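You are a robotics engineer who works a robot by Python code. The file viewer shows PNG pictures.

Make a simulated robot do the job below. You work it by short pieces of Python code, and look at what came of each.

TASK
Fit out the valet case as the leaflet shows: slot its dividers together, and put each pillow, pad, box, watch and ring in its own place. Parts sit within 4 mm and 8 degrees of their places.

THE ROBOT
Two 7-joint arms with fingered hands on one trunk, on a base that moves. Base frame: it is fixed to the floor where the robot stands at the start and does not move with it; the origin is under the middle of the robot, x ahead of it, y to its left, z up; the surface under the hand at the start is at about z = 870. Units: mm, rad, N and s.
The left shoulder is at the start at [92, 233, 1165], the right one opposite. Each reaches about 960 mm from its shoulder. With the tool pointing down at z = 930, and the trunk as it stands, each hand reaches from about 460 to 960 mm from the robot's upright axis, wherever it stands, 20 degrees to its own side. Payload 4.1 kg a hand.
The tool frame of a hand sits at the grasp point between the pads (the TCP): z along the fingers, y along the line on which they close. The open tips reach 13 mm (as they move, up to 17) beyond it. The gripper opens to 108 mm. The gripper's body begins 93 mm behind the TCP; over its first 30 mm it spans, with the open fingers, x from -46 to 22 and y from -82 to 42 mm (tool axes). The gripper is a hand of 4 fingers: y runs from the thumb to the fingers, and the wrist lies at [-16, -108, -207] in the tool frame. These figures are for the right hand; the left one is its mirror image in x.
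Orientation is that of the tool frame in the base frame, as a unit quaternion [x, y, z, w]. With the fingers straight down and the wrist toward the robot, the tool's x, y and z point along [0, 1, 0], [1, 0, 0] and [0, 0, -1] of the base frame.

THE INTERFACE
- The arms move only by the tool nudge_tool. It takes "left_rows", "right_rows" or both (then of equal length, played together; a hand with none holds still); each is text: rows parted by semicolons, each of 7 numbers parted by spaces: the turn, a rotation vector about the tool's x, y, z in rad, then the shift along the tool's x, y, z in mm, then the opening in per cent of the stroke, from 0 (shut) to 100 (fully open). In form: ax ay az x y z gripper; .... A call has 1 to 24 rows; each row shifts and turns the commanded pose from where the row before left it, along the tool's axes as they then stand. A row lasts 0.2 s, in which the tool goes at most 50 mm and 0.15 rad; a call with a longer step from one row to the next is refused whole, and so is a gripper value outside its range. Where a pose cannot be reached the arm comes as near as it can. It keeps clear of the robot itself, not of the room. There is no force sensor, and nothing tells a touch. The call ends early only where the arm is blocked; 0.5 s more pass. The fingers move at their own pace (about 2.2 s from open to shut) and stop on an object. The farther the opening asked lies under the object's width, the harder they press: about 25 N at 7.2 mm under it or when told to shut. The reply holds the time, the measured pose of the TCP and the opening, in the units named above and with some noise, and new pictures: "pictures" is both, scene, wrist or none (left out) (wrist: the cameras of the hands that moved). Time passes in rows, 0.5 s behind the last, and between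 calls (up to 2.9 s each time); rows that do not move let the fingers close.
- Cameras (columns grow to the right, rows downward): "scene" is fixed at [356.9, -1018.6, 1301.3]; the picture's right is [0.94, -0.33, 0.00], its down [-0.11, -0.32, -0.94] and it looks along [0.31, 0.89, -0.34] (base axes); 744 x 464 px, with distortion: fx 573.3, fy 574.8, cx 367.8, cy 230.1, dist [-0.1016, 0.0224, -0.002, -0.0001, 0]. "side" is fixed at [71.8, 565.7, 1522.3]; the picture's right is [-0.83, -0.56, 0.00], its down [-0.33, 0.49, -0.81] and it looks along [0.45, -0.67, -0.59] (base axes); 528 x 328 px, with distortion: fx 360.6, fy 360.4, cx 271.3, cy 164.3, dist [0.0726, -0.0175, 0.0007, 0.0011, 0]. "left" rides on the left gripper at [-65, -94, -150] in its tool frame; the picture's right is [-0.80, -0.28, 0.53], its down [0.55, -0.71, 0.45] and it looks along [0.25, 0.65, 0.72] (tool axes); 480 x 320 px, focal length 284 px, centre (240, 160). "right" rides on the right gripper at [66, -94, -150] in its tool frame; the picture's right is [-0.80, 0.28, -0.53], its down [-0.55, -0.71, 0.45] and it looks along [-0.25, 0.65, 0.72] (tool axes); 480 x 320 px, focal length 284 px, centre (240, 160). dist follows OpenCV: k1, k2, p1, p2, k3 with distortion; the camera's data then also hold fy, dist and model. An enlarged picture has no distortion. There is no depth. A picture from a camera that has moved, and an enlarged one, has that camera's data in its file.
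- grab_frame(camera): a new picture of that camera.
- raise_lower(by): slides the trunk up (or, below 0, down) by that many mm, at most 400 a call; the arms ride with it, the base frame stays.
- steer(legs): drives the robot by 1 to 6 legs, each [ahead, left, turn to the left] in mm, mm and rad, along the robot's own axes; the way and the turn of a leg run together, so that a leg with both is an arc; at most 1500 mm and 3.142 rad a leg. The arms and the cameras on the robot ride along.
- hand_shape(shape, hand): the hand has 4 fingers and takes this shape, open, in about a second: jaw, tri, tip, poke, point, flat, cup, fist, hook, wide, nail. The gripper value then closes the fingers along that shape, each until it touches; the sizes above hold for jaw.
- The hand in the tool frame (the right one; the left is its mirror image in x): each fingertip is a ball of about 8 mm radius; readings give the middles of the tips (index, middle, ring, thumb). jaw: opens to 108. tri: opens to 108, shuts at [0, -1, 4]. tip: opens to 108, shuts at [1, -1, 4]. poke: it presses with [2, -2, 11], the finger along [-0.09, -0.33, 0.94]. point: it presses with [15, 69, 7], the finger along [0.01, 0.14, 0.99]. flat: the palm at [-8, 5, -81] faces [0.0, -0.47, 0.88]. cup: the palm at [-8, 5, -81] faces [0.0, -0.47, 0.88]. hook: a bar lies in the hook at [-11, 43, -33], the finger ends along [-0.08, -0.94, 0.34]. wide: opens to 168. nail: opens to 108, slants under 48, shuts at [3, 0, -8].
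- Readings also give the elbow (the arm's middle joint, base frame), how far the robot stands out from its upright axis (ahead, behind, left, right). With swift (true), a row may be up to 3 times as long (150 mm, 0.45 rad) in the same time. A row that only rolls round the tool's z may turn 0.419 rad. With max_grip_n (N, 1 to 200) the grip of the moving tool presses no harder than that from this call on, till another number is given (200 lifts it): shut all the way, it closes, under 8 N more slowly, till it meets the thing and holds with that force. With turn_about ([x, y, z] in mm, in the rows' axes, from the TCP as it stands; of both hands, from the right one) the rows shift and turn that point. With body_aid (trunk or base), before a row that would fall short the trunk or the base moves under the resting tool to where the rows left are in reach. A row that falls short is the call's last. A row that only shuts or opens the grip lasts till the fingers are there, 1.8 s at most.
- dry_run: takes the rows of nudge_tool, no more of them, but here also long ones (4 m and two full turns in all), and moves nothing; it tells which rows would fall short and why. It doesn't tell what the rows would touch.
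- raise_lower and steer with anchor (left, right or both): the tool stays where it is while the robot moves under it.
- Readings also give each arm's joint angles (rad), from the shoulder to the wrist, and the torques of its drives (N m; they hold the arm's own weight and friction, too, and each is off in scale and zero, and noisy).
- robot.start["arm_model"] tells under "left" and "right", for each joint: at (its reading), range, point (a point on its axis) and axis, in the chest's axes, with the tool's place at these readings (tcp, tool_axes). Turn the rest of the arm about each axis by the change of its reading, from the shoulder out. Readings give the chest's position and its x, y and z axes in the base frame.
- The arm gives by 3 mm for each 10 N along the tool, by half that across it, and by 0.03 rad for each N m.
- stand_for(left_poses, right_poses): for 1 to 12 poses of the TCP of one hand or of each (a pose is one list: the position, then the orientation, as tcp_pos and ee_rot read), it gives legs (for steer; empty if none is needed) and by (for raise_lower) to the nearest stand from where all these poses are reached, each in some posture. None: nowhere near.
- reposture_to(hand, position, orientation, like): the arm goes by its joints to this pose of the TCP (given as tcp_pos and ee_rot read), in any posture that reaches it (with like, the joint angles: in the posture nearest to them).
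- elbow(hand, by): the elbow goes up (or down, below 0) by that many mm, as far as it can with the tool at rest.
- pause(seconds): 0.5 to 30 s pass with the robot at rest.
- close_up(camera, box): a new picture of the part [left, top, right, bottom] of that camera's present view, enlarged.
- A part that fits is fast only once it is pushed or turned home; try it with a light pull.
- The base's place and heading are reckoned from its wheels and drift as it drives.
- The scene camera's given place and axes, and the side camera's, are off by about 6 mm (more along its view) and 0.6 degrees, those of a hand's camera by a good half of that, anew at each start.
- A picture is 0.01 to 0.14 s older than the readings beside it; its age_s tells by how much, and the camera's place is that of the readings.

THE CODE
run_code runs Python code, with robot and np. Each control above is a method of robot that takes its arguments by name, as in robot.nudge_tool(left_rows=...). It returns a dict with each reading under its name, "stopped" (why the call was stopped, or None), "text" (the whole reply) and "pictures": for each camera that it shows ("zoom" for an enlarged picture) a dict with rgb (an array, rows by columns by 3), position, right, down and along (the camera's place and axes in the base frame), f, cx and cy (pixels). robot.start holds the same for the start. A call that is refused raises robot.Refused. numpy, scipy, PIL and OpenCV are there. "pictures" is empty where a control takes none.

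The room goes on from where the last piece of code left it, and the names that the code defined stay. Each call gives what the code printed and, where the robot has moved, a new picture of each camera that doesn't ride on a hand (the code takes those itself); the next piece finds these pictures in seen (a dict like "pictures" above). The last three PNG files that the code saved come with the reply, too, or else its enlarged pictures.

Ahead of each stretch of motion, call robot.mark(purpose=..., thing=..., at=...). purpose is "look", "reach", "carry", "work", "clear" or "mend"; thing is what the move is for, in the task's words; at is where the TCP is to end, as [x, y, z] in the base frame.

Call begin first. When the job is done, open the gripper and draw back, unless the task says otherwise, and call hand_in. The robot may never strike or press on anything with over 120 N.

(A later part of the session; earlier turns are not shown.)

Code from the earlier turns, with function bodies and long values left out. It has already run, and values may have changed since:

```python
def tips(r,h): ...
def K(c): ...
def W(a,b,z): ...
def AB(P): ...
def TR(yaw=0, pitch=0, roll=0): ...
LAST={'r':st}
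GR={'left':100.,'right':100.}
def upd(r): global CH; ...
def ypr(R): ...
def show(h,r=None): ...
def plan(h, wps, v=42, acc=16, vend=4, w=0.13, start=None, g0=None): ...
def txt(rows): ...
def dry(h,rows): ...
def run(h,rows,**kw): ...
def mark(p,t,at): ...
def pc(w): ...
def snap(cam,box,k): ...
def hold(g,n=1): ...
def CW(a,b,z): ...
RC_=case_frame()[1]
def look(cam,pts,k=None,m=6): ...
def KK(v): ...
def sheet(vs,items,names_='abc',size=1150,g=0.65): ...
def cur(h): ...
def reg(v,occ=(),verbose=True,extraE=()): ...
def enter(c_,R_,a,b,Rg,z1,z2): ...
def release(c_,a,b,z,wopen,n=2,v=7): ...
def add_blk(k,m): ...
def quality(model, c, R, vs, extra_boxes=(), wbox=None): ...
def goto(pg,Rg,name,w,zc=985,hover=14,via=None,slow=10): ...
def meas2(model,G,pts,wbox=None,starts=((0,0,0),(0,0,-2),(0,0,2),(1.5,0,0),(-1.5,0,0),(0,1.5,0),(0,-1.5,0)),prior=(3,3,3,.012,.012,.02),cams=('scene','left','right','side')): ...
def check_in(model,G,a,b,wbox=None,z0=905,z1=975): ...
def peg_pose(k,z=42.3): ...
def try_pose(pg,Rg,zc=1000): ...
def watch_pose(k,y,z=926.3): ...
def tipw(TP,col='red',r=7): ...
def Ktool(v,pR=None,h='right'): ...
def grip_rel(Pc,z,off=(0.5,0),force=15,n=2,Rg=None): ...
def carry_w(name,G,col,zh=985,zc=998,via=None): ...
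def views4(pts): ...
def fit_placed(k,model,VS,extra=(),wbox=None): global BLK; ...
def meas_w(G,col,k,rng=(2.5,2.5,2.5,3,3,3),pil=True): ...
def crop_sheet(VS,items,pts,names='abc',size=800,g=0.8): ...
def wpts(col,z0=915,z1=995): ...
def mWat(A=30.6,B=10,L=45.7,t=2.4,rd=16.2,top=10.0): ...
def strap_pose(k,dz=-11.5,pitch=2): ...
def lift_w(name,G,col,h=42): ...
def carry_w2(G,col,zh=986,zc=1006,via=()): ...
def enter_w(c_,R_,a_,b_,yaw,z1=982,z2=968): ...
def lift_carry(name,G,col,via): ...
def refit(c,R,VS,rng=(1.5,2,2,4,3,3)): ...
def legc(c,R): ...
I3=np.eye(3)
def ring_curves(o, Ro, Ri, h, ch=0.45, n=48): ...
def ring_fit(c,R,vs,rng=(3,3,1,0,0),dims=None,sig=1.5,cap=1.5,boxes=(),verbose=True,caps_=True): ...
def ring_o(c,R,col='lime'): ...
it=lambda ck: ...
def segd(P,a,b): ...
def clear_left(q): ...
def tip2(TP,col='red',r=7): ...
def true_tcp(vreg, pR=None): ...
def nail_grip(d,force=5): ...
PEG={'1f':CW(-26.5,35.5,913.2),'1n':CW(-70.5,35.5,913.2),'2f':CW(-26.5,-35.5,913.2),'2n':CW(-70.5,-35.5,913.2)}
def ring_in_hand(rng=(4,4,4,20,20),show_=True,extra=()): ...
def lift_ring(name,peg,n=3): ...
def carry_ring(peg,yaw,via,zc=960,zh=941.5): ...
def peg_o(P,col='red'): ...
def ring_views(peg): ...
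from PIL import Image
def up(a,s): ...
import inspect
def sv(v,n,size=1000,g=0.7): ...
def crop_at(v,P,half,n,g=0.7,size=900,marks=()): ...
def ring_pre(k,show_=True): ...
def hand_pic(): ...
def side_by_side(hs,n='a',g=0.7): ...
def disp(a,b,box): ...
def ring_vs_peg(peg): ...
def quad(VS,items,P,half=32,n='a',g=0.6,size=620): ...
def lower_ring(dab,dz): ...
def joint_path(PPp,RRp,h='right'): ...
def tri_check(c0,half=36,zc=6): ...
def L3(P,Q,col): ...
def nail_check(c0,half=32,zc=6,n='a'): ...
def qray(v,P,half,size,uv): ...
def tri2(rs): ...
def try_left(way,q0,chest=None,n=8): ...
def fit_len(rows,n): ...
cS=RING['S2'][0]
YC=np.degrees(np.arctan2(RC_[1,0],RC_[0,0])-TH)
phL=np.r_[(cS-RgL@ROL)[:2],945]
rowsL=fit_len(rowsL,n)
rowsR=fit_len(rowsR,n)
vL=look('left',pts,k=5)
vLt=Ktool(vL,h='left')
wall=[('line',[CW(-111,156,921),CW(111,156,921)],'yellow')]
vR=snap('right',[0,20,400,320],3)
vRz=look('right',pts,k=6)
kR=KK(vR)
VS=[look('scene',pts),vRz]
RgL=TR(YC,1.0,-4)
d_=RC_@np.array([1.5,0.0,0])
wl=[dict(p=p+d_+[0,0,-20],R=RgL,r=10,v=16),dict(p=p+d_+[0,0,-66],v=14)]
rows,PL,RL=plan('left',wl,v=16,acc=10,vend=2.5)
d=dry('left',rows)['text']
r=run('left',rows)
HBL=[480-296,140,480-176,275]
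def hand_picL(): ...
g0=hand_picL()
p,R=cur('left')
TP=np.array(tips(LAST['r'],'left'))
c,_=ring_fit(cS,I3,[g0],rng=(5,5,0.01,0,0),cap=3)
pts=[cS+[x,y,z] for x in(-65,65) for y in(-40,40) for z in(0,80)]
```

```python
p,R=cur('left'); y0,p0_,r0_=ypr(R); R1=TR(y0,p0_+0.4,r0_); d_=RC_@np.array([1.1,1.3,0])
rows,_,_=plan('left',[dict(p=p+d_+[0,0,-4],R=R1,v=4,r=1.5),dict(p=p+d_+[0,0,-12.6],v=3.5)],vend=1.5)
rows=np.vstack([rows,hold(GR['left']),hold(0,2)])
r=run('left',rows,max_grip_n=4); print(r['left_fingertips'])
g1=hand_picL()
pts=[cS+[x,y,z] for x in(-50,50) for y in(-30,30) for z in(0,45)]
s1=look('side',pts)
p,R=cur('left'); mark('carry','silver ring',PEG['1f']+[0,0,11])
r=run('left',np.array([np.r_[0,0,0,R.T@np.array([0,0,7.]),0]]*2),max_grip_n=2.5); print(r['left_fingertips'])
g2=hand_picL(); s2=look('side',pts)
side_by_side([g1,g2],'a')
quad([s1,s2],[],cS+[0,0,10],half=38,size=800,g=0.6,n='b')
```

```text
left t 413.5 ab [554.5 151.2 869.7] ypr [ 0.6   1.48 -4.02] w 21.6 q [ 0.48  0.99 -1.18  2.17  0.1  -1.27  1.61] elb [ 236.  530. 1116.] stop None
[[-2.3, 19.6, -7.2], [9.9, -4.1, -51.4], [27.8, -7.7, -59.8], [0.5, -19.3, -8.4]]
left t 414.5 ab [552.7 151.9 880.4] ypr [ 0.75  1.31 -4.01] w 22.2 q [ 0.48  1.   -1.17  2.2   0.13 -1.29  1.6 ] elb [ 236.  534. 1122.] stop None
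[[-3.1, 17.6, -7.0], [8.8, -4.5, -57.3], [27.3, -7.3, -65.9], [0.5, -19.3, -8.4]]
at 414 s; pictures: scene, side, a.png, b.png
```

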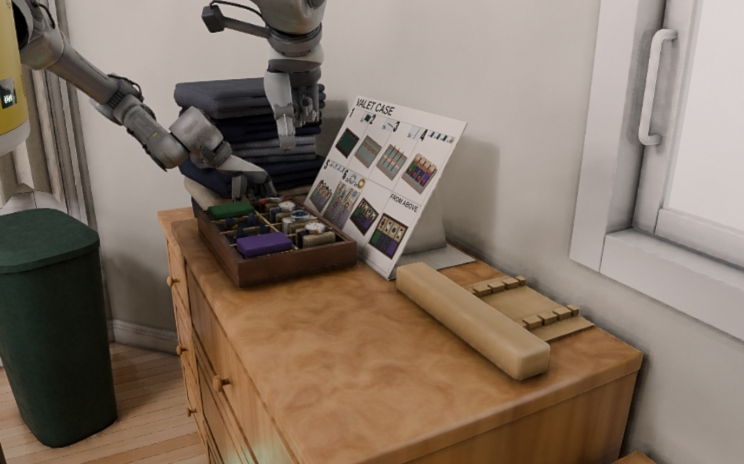

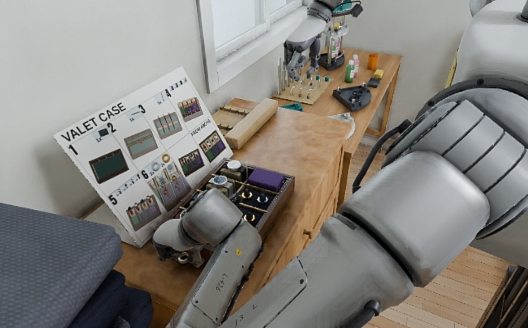

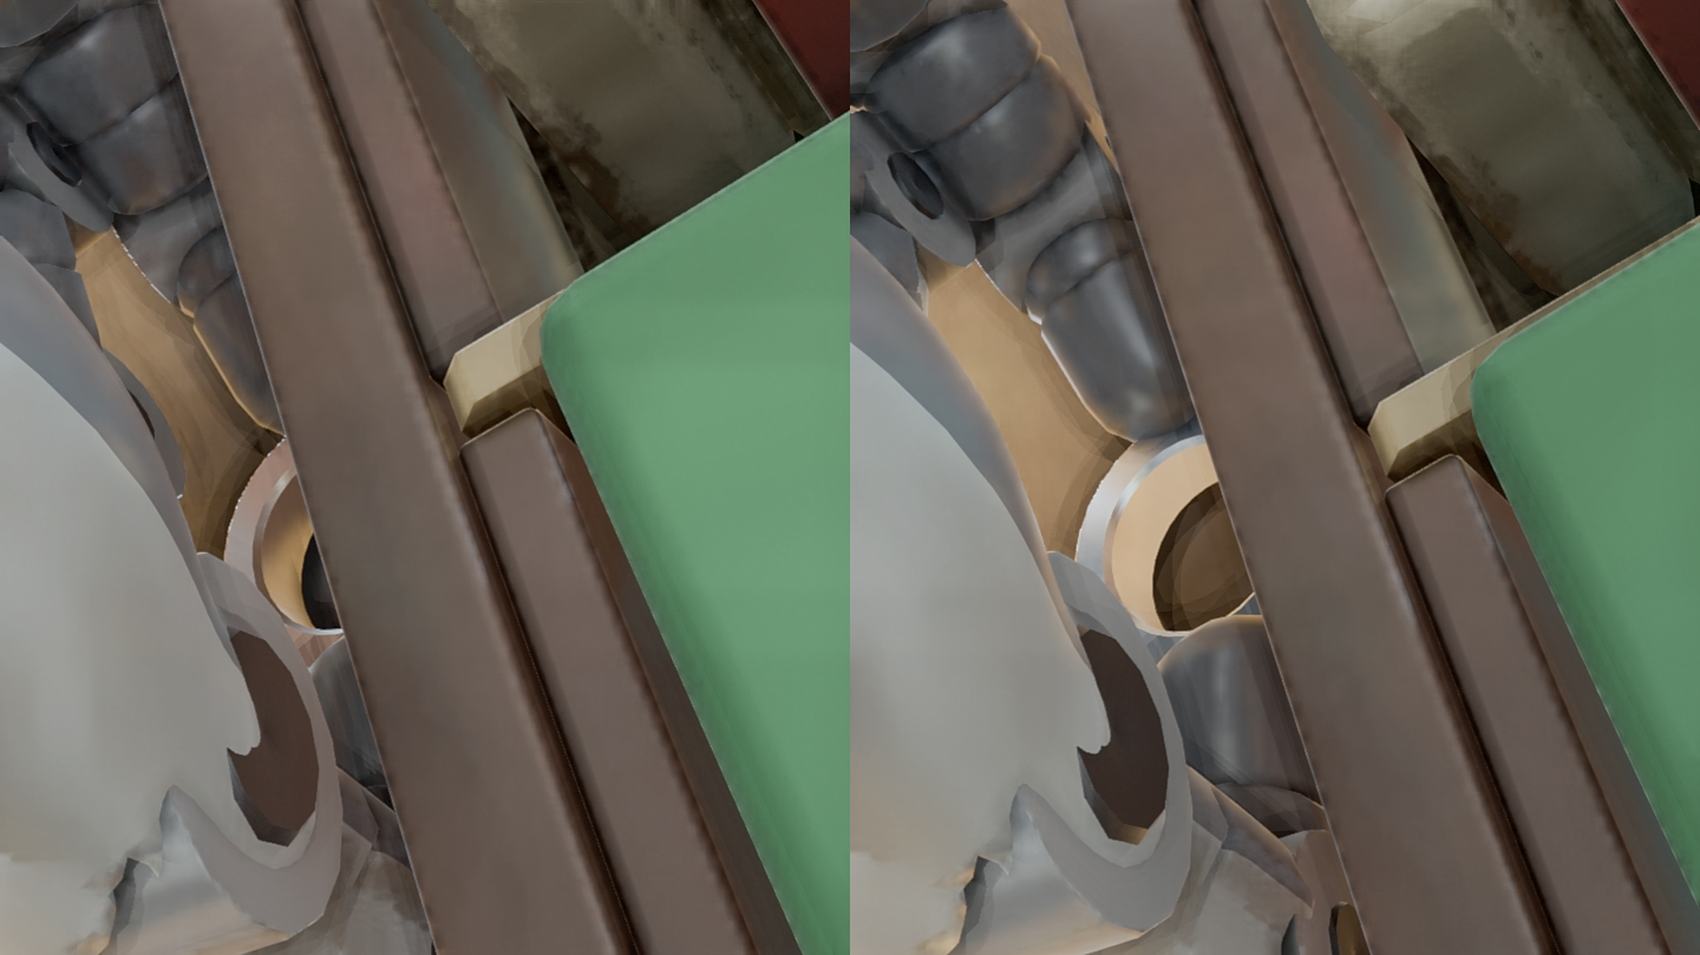

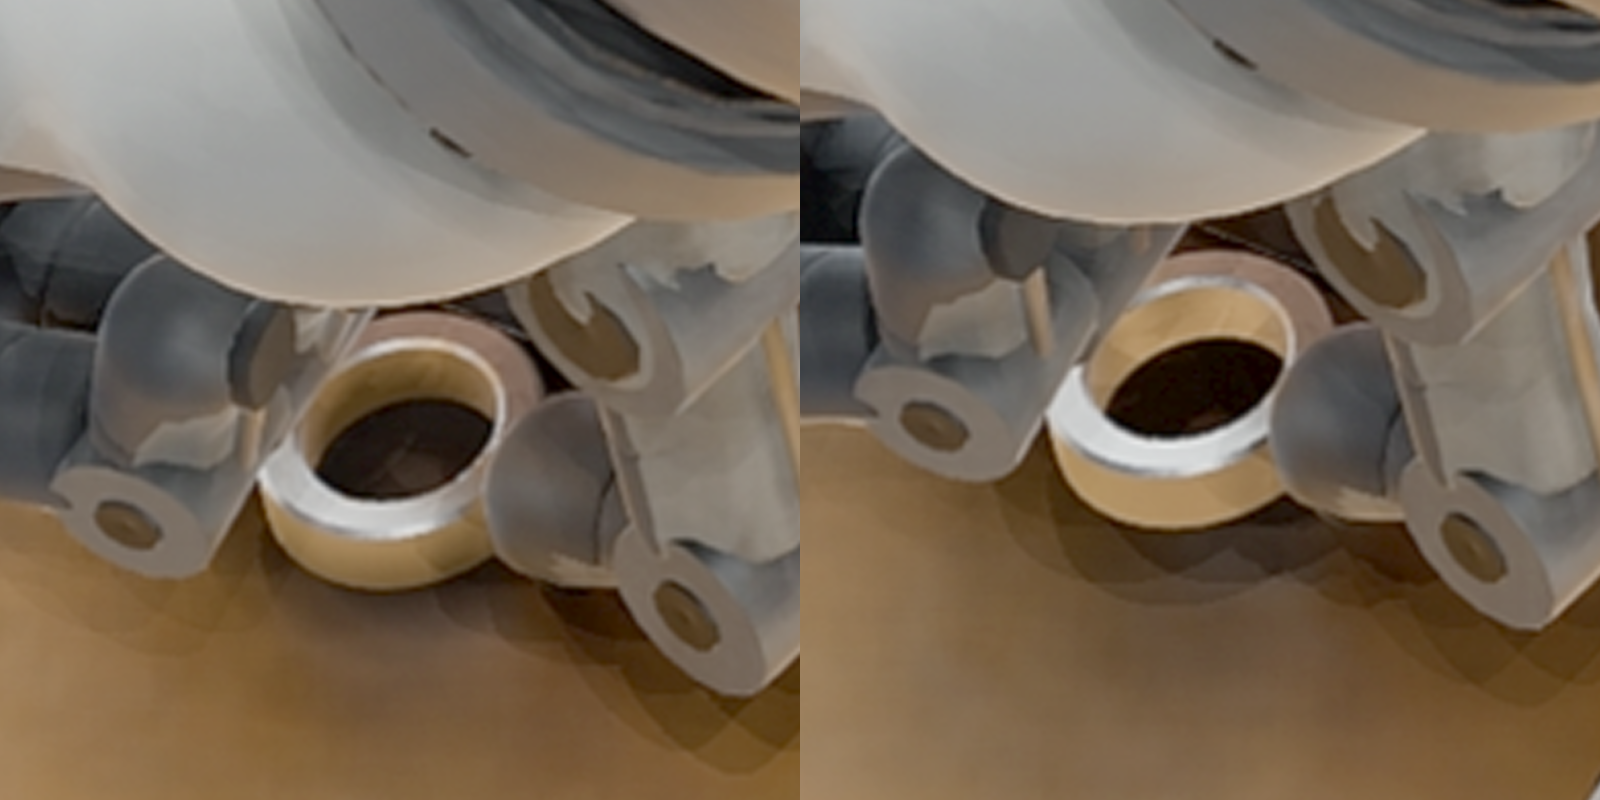

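```python
p,R=cur('left')
r=run('left',np.array([np.r_[0,0,0,R.T@(RC_@np.array([0,z*0.35,z])),0] for z in(2,4,4,2)])); print(r['left_fingertips'])
g3=hand_picL()
BXL={'ring':(195,385,290,500),'ring2':(225,470,300,540),'index':(165,230,260,350),'thumb':(270,540,350,640),'palm':(100,500,230,680)}
print({k:disp(g2,g3,bx).tolist() for k,bx in BXL.items()})
side_by_side([g2,g3],'a')
p,R=cur('left'); c,Rr=ring_fit(p+R@np.array([0,0,-0.5]),I3,[g3],rng=(3,3,0.01,15,15),cap=3,verbose=False); print('in tool',(R.T@(c-p)).round(2),'normal',(RC_.T@Rr[:,2]).round(3))
ROL=np.array([-1.3,0.0,-0.3]); Rg=TR(-33,1.2,-4); pT=np.r_[PEG['1f'][:2],943]-Rg@ROL
wps=[dict(p=W(546,158,949),R=R,r=20,v=18),dict(p=W(506,110,949),R=TR(-18,1.2,-4),r=30),dict(p=np.r_[pT[:2],949],R=Rg,r=12),dict(p=pT,v=7)]
rows,PL,RL=plan('left',wps,v=26,acc=8,w=0.09,vend=3); d=dry('left',rows)['text']; print(len(rows),d[:22]); Q=joint_path(PL,RL,'left')
print(np.array([AB(x) for x in PL]).round(0).tolist())
```

```text
left t 415.5 ab [552.7 155.9 892.8] ypr [ 0.59  1.31 -4.  ] w 21.8 q [ 0.49  1.03 -1.15  2.23  0.15 -1.3   1.59] elb [ 235.  542. 1129.] stop None
[[-3.1, 17.6, -7.0], [8.8, -4.5, -57.3], [27.2, -7.2, -65.1], [0.5, -19.3, -8.4]]
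{'ring': [0.79, -1.24, 0.39], 'ring2': [1.28, 2.41, 0.69], 'index': [0.06, 0.91, 0.69], 'thumb': [0.88, 2.58, 0.88], 'palm': [-0.02, -0.03, 0.99]}
in tool [ 0.09 -0.51 -0.52] normal [0.004 0.068 0.998]
14 every row is in reach

max joint step [0.04 0.05 0.02 0.04 0.03 0.04 0.05] q6 [-1.3, -1.32, -1.34, -1.37, -1.39, -1.35, -1.32, -1.28, -1.26, -1.25, -1.24, -1.23, -1.22, -1.22, -1.21] q4max 2.4
[[553.0, 156.0, 893.0], [552.0, 156.0, 902.0], [550.0, 157.0, 918.0], [547.0, 157.0, 935.0], [542.0, 152.0, 946.0], [534.0, 143.0, 949.0], [523.0, 131.0, 949.0], [515.0, 117.0, 949.0], [508.0, 100.0, 949.0], [506.0, 76.0, 949.0], [506.0, 53.0, 949.0], [507.0, 36.0, 949.0], [507.0, 24.0, 949.0], [507.0, 17.0, 947.0], [507.0, 17.0, 943.0]]
at 416 s; pictures: scene, side, a.png
```

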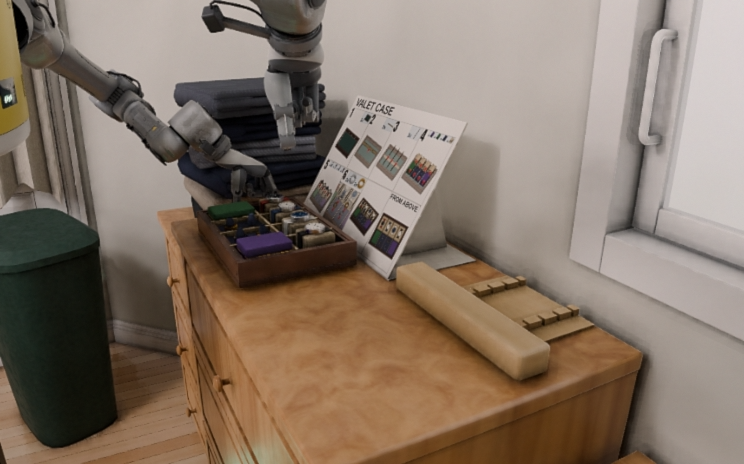

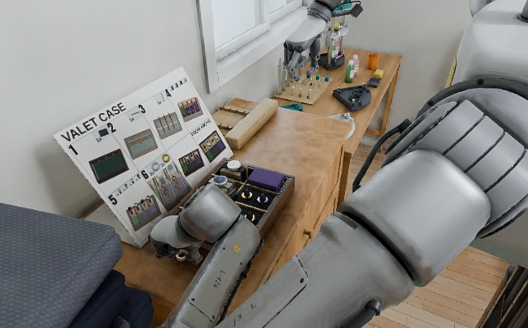

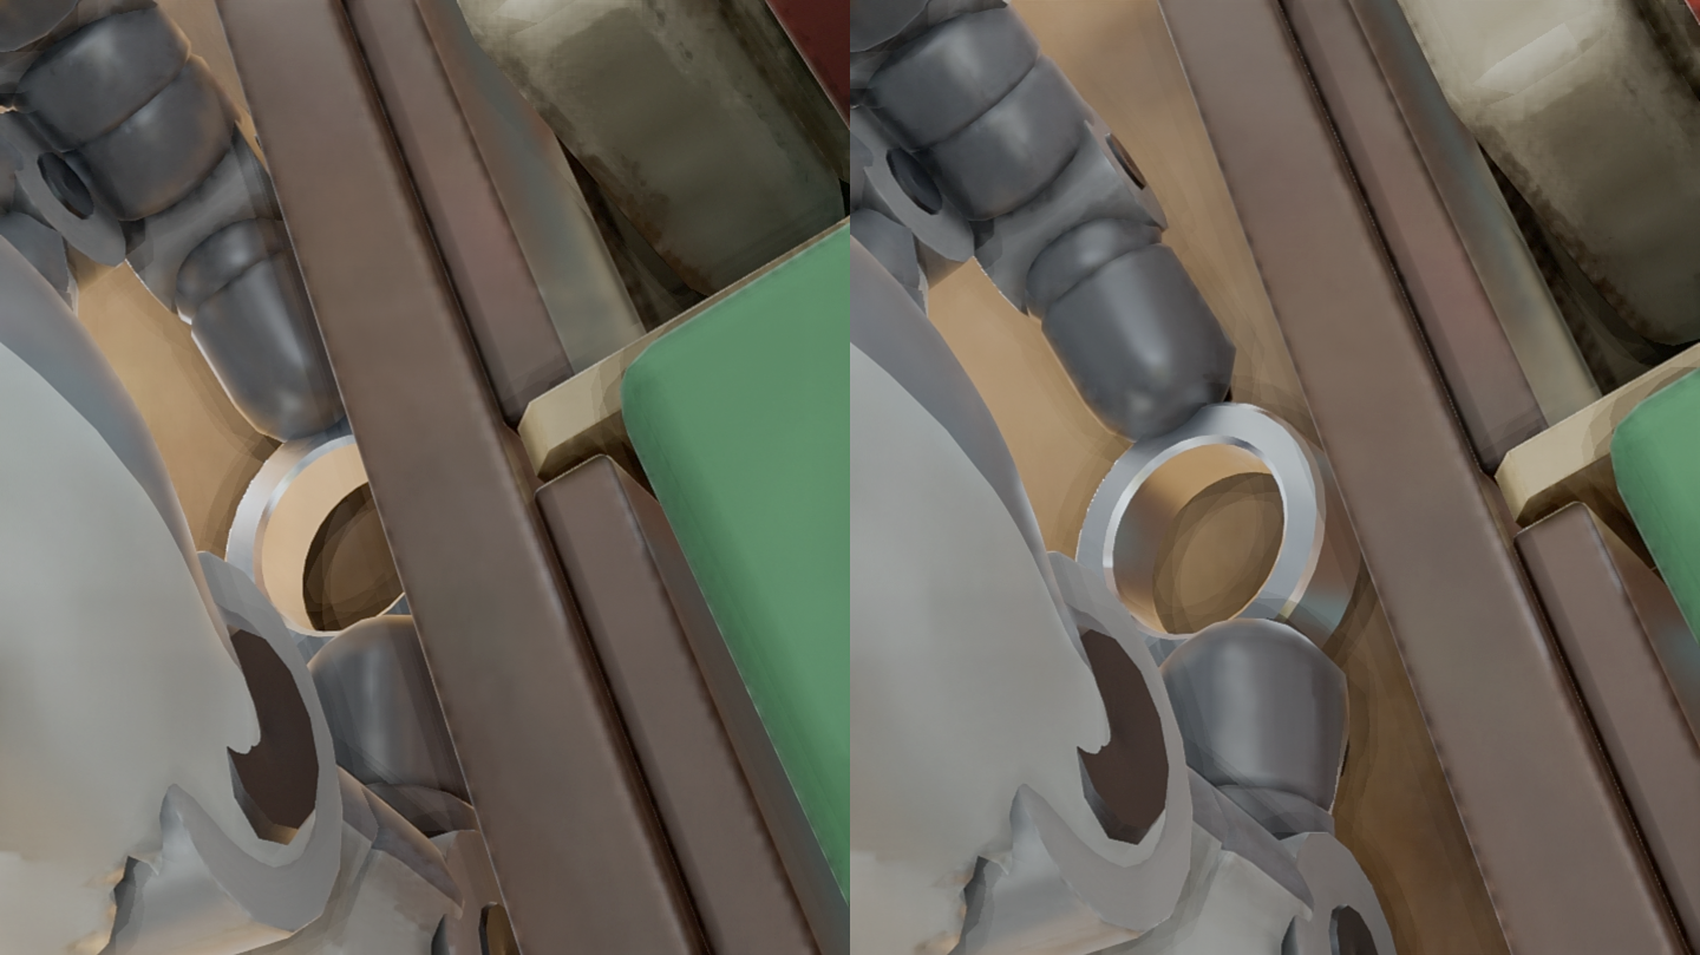

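```python
wps=[dict(p=W(530,160,949),R=R,r=20,v=18),dict(p=W(501,115,949),R=TR(-18,1.2,-4),r=30),dict(p=np.r_[pT[:2],949],R=Rg,r=12),dict(p=pT,v=7)]
rows,PL,RL=plan('left',wps,v=26,acc=8,w=0.09,vend=3); d=dry('left',rows)['text']; print(len(rows),d[:22]); Q=joint_path(PL,RL,'left')
print(np.array([AB(x) for x in PL]).round(0).tolist())
def ring_vs_pegL(peg,fit=True):
    p,R=cur('left'); pts=[PEG[peg]+np.array([x,y,z]) for x in(-35,35) for y in(-35,35) for z in(0,50)]
    occ=[(p+R@ROL,R,np.array([-16,-16,-11.]),np.array([16,16,3.]))]
    vl=snap('left',[80,20,480,320],3); reg(vl,occ)
    vR=snap('right',[0,20,400,320],3); reg(vR,occ); vz=look('right',pts,k=6); kR=KK(vR); vz['_k']=dict(K(vz),position=kR['position'],right=kR['right'],down=kR['down'],along=kR['along'])
    VS=[look('scene',pts),vl,vz,look('side',pts)]
    if not fit: return VS
    c,Rr=ring_fit(p+R@ROL,I3,VS,rng=(4,4,4,14,14),cap=3); print('ring-peg (case axes)',(RC_.T@(c-PEG[peg])).round(2))
    return c,Rr,VS
if d.startswith('every'):
    r=run('left',rows); print(r['left_fingertips'])
    g4=hand_picL(); print({k:disp(g3,g4,bx).tolist() for k,bx in BXL.items()})
    if r['left_grip_width']>15:
        c,Rr,VS=ring_vs_pegL('1f'); quad(VS,ring_o(c,Rr)+peg_o(PEG['1f']),PEG['1f']+[0,0,22])
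```

```text
14 every row is in reach

max joint step [0.04 0.05 0.02 0.05 0.02 0.04 0.06] q6 [-1.3, -1.32, -1.35, -1.38, -1.41, -1.37, -1.33, -1.28, -1.26, -1.25, -1.24, -1.23, -1.22, -1.22, -1.21] q4max 2.42
[[553.0, 156.0, 893.0], [549.0, 157.0, 902.0], [543.0, 158.0, 917.0], [536.0, 159.0, 933.0], [528.0, 155.0, 945.0], [522.0, 147.0, 949.0], [514.0, 135.0, 949.0], [508.0, 122.0, 949.0], [503.0, 105.0, 949.0], [503.0, 80.0, 949.0], [504.0, 56.0, 949.0], [506.0, 38.0, 949.0], [506.0, 25.0, 949.0], [507.0, 18.0, 947.0], [507.0, 17.0, 943.0]]
left t 418.8 ab [506.4  15.3 941.8] ypr [-32.68   1.28  -4.37] w 22.5 q [ 0.73  0.9  -1.27  2.33  0.32 -1.21  1.24] elb [ 314.  492. 1143.] stop None
[[-3.1, 17.6, -7.0], [8.8, -4.5, -57.3], [27.2, -7.2, -65.1], [0.5, -19.3, -8.4]]
{'ring': [0.18, 0.29, 0.81], 'ring2': [-0.15, -0.65, 0.75], 'index': [-3.06, 1.17, 0.84], 'thumb': [-0.2, -0.68, 0.72], 'palm': [-0.04, 0.17, 0.96]}
reg left n 92 med 0.83 [ 1.45  0.15 -0.39] [-0.01  0.07 -0.03]
reg right n 161 med 0.23 [0.23 0.06 0.17] [-0.04  0.04 -0.09]
ring ab [507.58  15.85 943.5 ] case [-25.02  35.89 943.5 ] normal [0.049 0.035 0.998] x [ 0.77  1.28  0.09 -2.4   2.44] score 0.49 [86, 87, 92, 46]
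ring-peg (case axes) [ 1.48  0.39 30.3 ]
at 419 s; pictures: scene, side, a.png
```

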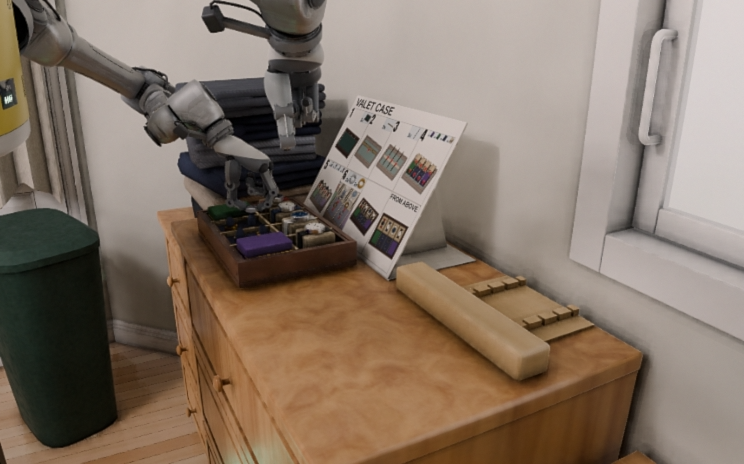

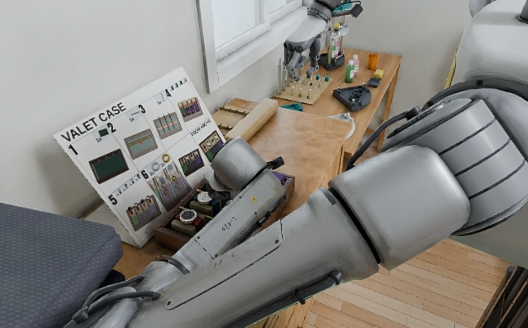

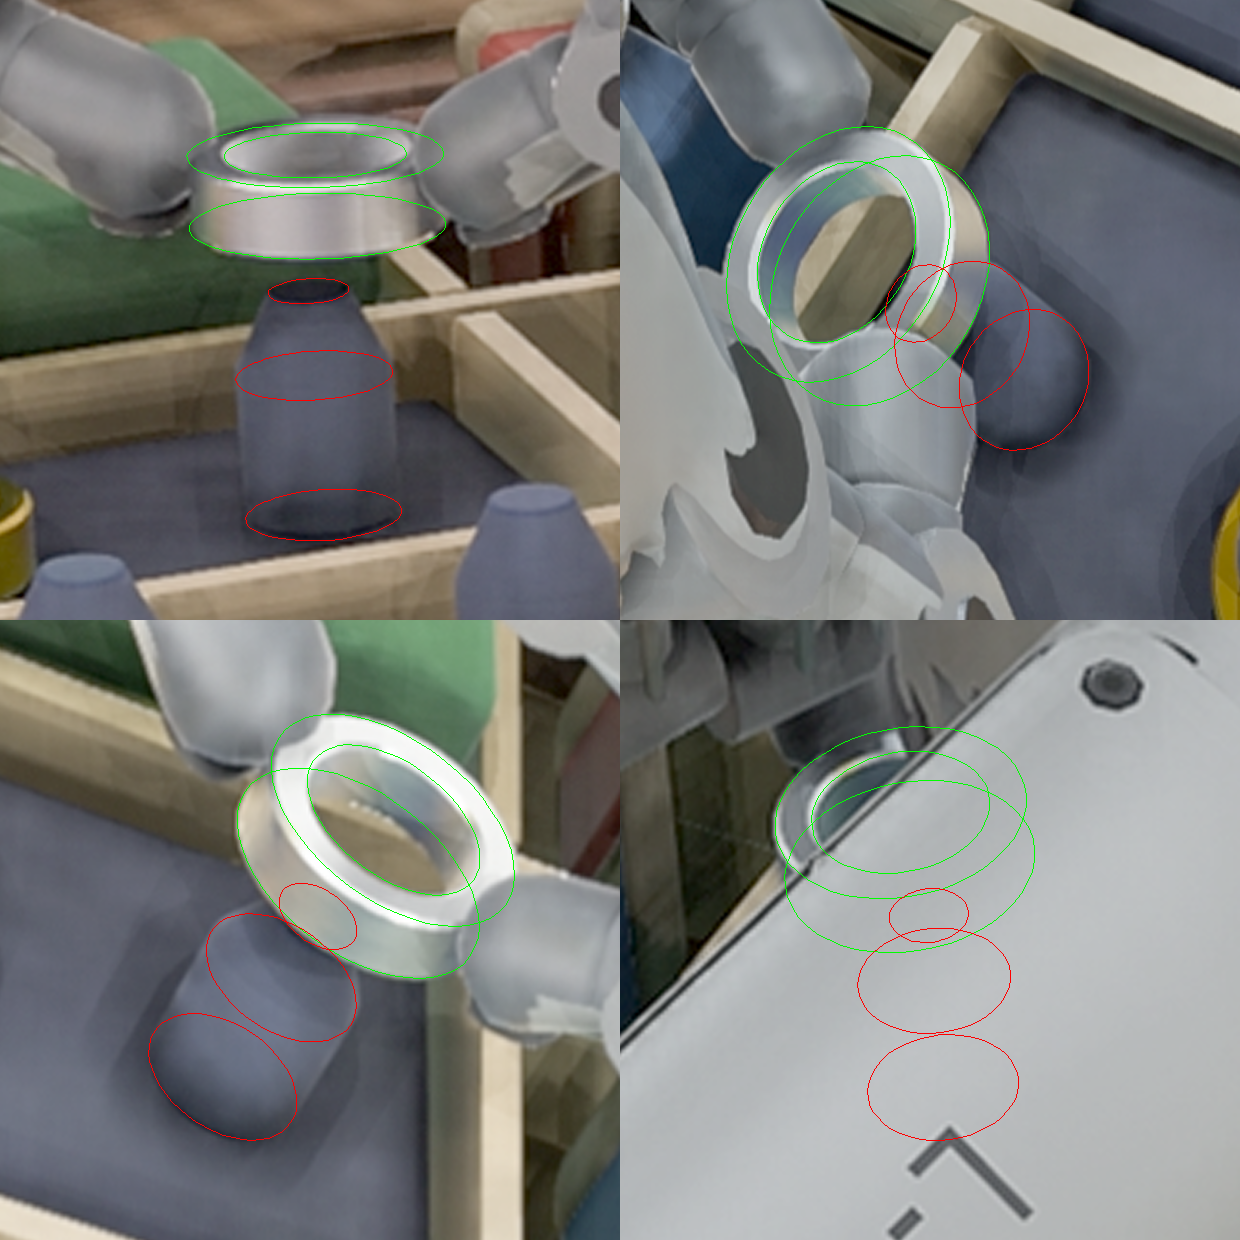

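```python
p,R=cur('left'); d_=RC_@np.array([-1.7,-0.2,0])
rows,_,_=plan('left',[dict(p=p+d_+[0,0,-4],R=R,v=6,r=2),dict(p=p+d_+[0,0,-19.3],v=6)],vend=2)
r=run('left',rows); print(r['left_fingertips'])
g5=hand_picL(); print({k:disp(g4,g5,bx).tolist() for k,bx in BXL.items()})
VS=ring_vs_pegL('1f',False); quad(VS,peg_o(PEG['1f']),PEG['1f']+[0,0,15],half=45)
```

```text
left t 420.1 ab [507.3  15.1 924. ] ypr [-32.68   1.28  -4.37] w 21.7 q [ 0.7   0.88 -1.28  2.29  0.28 -1.18  1.24] elb [ 305.  489. 1126.] stop None
[[-3.1, 17.6, -7.0], [8.8, -4.5, -57.3], [27.2, -7.2, -65.1], [0.5, -19.3, -8.4]]
{'ring': [2.95, -0.92, 0.8], 'ring2': [2.99, -0.65, 0.54], 'index': [-0.06, 0.07, 0.96], 'thumb': [0.14, -0.19, 0.83], 'palm': [0.02, -1.0, 0.98]}
reg left n 75 med 0.72 [2.22 0.36 0.21] [-0.1  -0.28  0.08]
reg right n 159 med 0.26 [0.24 0.05 0.15] [-0.04  0.04 -0.09]
at 420 s; pictures: scene, side, a.png
```

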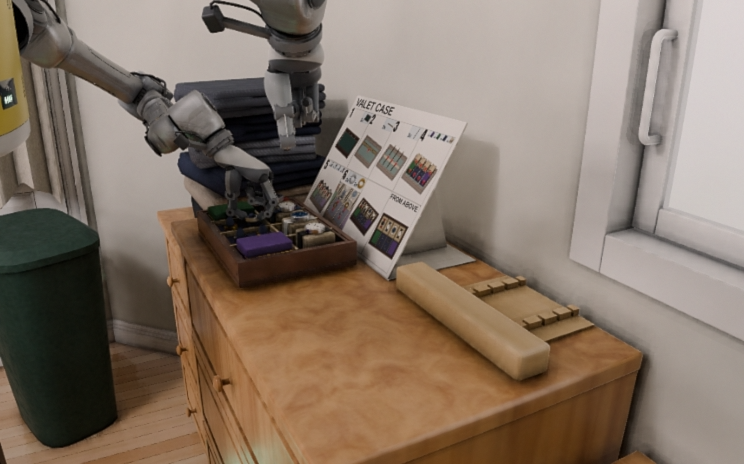

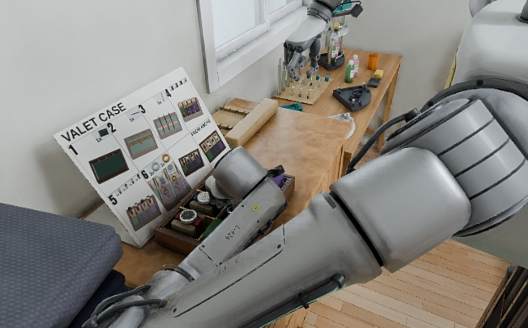

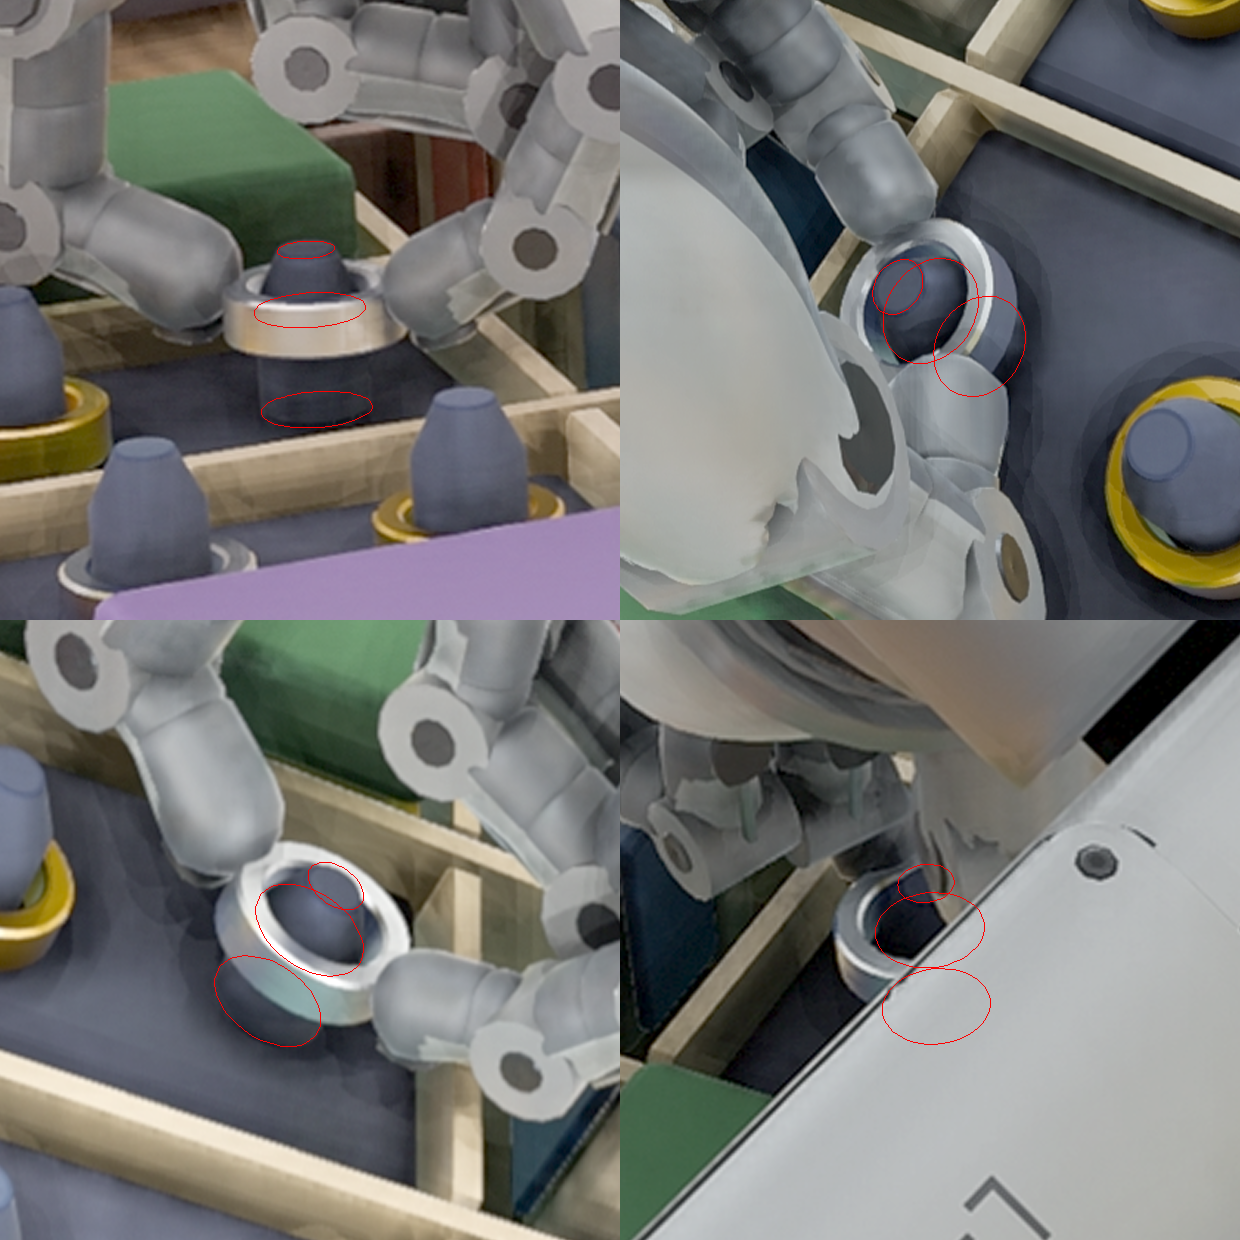

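```python
p,R=cur('left'); pe=W(535,165,1150)
wl=[dict(p=p+[0,0,55],R=R,g=pc(31),r=25,v=22),dict(p=pe,R=TR(-50,-10,0),g=100)]
rowsL,PL,RL=plan('left',wl,v=40,acc=14,w=0.12,g0=pc(31))
rowsR=hold(100,len(rowsL))
d=robot.dry_run(left_rows=txt(rowsL))['text']; print(len(rowsL),d[:22]); Q=joint_path(PL,RL,'left'); print(np.array([AB(x) for x in PL]).round(0).tolist(),rowsL[:,6].round(0))
mark('clear','silver ring',pe)
r=run('left',hold(pc(31),2)); print(r['left_fingertips'])
VS=ring_vs_pegL('1f',False); c,Rr=ring_fit(PEG['1f']+[0,0,2],I3,VS[:3],rng=(2,2,7,10,10),cap=3)
quad(VS,ring_o(c,Rr),PEG['1f']+[0,0,10],half=40)
if c[2]<916.5 and d.startswith('every'):
    r=upd(robot.nudge_tool(left_rows=txt(rowsL),right_rows=txt(rowsR),max_grip_n=200)); GR['left']=GR['right']=100.; show('left'); show('right')
```

```text
11 every row is in reach

max joint step [0.07 0.1  0.04 0.04 0.18 0.05 0.13] q6 [-1.18, -1.2, -1.23, -1.25, -1.24, -1.19, -1.15, -1.11, -1.09, -1.09, -1.09, -1.1] q4max 2.47
[[507.0, 15.0, 925.0], [507.0, 15.0, 937.0], [507.0, 15.0, 957.0], [508.0, 19.0, 978.0], [511.0, 34.0, 1001.0], [515.0, 58.0, 1029.0], [520.0, 83.0, 1057.0], [524.0, 108.0, 1086.0], [529.0, 131.0, 1112.0], [532.0, 148.0, 1131.0], [534.0, 160.0, 1144.0], [535.0, 165.0, 1150.0]] [ 29.  29.  29. 100. 100. 100. 100. 100. 100. 100. 100.]
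left t 421.4 ab [507.4  15.2 924.1] ypr [-32.68   1.28  -4.37] w 31.2 q [ 0.7   0.88 -1.28  2.29  0.28 -1.18  1.24] elb [ 305.  489. 1126.] stop None
[[-1.2, 23.2, -7.1], [9.0, -4.4, -51.2], [26.8, -8.2, -59.9], [0.3, -24.1, -8.3]]
reg left n 75 med 0.72 [2.51 0.61 0.37] [-0.04 -0.34  0.07]
reg right n 159 med 0.25 [0.27 0.06 0.17] [-0.04  0.04 -0.08]
ring ab [506.05  15.15 913.62] case [-26.56  35.21 913.62] normal [-0.05  -0.057  0.997] x [-0.18 -0.56 -1.59  3.67 -2.3 ] score 0.58 [67, 51, 68]
left t 424.0 ab [ 533.2  164.3 1149.6] ypr [-50.09  -9.81   0.25] w 104.0 q [ 1.15  1.47 -1.01  2.43  1.45 -1.11  0.56] elb [ 258.  580. 1366.] stop None
right t 424.0 ab [ 469.3 -319.4 1136.4] ypr [ 6.607e+01 -5.000e-02  3.400e-01] w 105.1 q [ 1.65  1.55 -1.64  2.26  2.05 -0.7  -0.48] elb [ 239. -566. 1446.] stop None
at 424 s; pictures: scene, side, a.png
```

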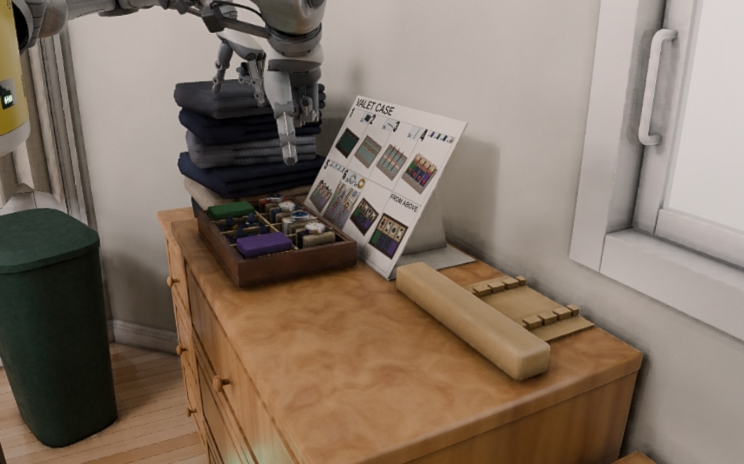

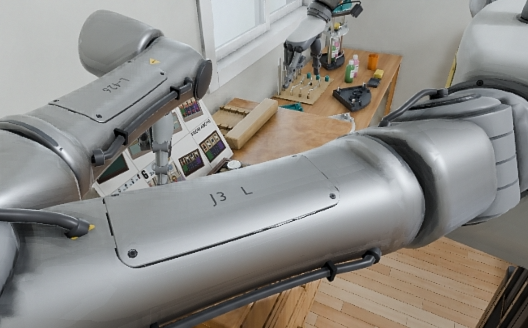

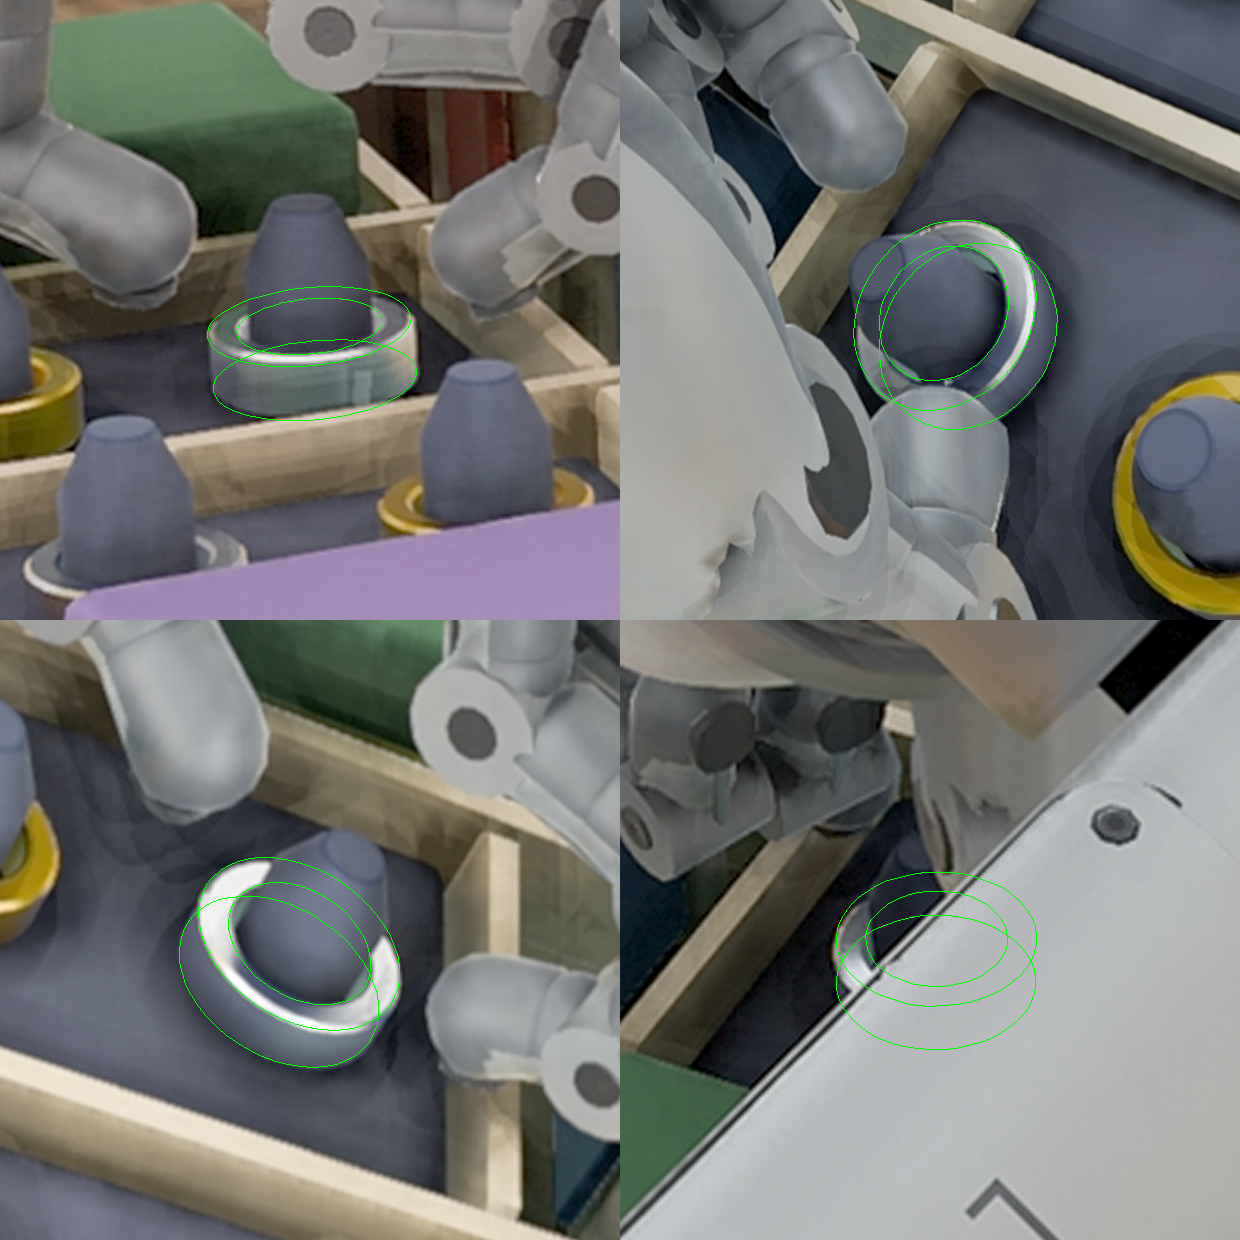

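```python
cpts=[CW(a,b,z) for a in(-112,112) for b in(-160,160) for z in(905,950)]
vl=look('left',cpts,k=5); reg(vl)
vr=look('right',cpts,k=5); reg(vr)
vs=look('scene',cpts)
VF=[vs,vl,vr]
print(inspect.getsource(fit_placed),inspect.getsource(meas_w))
for peg in PEG:
    print(peg,end=' '); c,Rr=ring_fit(PEG[peg],I3,VF,rng=(2.5,2.5,4,10,10),cap=3,verbose=False); print((RC_.T@(c-PEG[peg])).round(1),'tilt %.1f'%np.degrees(np.arccos(Rr[2,2])))
a=(255*(vl['rgb']/255.)**0.7).astype(np.uint8); Image.fromarray(a).rotate(-90,expand=True).save('a.png'); print(a.shape)
lp_=[W(664+0.56*(z-872),b,z) for z in(875,985) for b in(-255,60)]
v2=look('right',lp_,k=5); sv(v2,'b',1400,0.9)
v3=look('left',lp_,k=6); Image.fromarray((255*(v3['rgb']/255.)**0.8).astype(np.uint8)).rotate(-90,expand=True).save('c.png')
```

```text
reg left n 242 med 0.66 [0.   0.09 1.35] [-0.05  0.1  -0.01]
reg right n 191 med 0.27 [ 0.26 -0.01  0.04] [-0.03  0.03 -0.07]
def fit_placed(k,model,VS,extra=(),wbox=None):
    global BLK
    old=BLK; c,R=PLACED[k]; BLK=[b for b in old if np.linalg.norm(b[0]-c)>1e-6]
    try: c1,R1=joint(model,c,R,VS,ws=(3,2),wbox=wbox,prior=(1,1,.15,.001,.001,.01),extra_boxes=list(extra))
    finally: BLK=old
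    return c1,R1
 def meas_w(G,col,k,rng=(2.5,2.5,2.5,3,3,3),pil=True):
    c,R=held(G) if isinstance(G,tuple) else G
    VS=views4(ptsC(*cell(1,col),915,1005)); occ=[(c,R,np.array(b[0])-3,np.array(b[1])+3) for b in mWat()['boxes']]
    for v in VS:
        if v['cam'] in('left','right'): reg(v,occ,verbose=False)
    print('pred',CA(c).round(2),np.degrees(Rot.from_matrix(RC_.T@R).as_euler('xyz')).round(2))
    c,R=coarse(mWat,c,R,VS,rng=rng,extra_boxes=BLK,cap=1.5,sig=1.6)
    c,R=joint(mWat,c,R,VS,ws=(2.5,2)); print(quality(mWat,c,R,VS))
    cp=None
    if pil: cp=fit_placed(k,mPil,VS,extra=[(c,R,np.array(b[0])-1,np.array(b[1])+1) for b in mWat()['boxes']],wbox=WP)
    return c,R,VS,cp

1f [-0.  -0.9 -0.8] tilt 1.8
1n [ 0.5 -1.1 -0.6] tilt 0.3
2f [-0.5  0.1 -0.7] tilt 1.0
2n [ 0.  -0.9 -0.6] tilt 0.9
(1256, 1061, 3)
at 424 s; pictures: a.png, b.png, c.png
```

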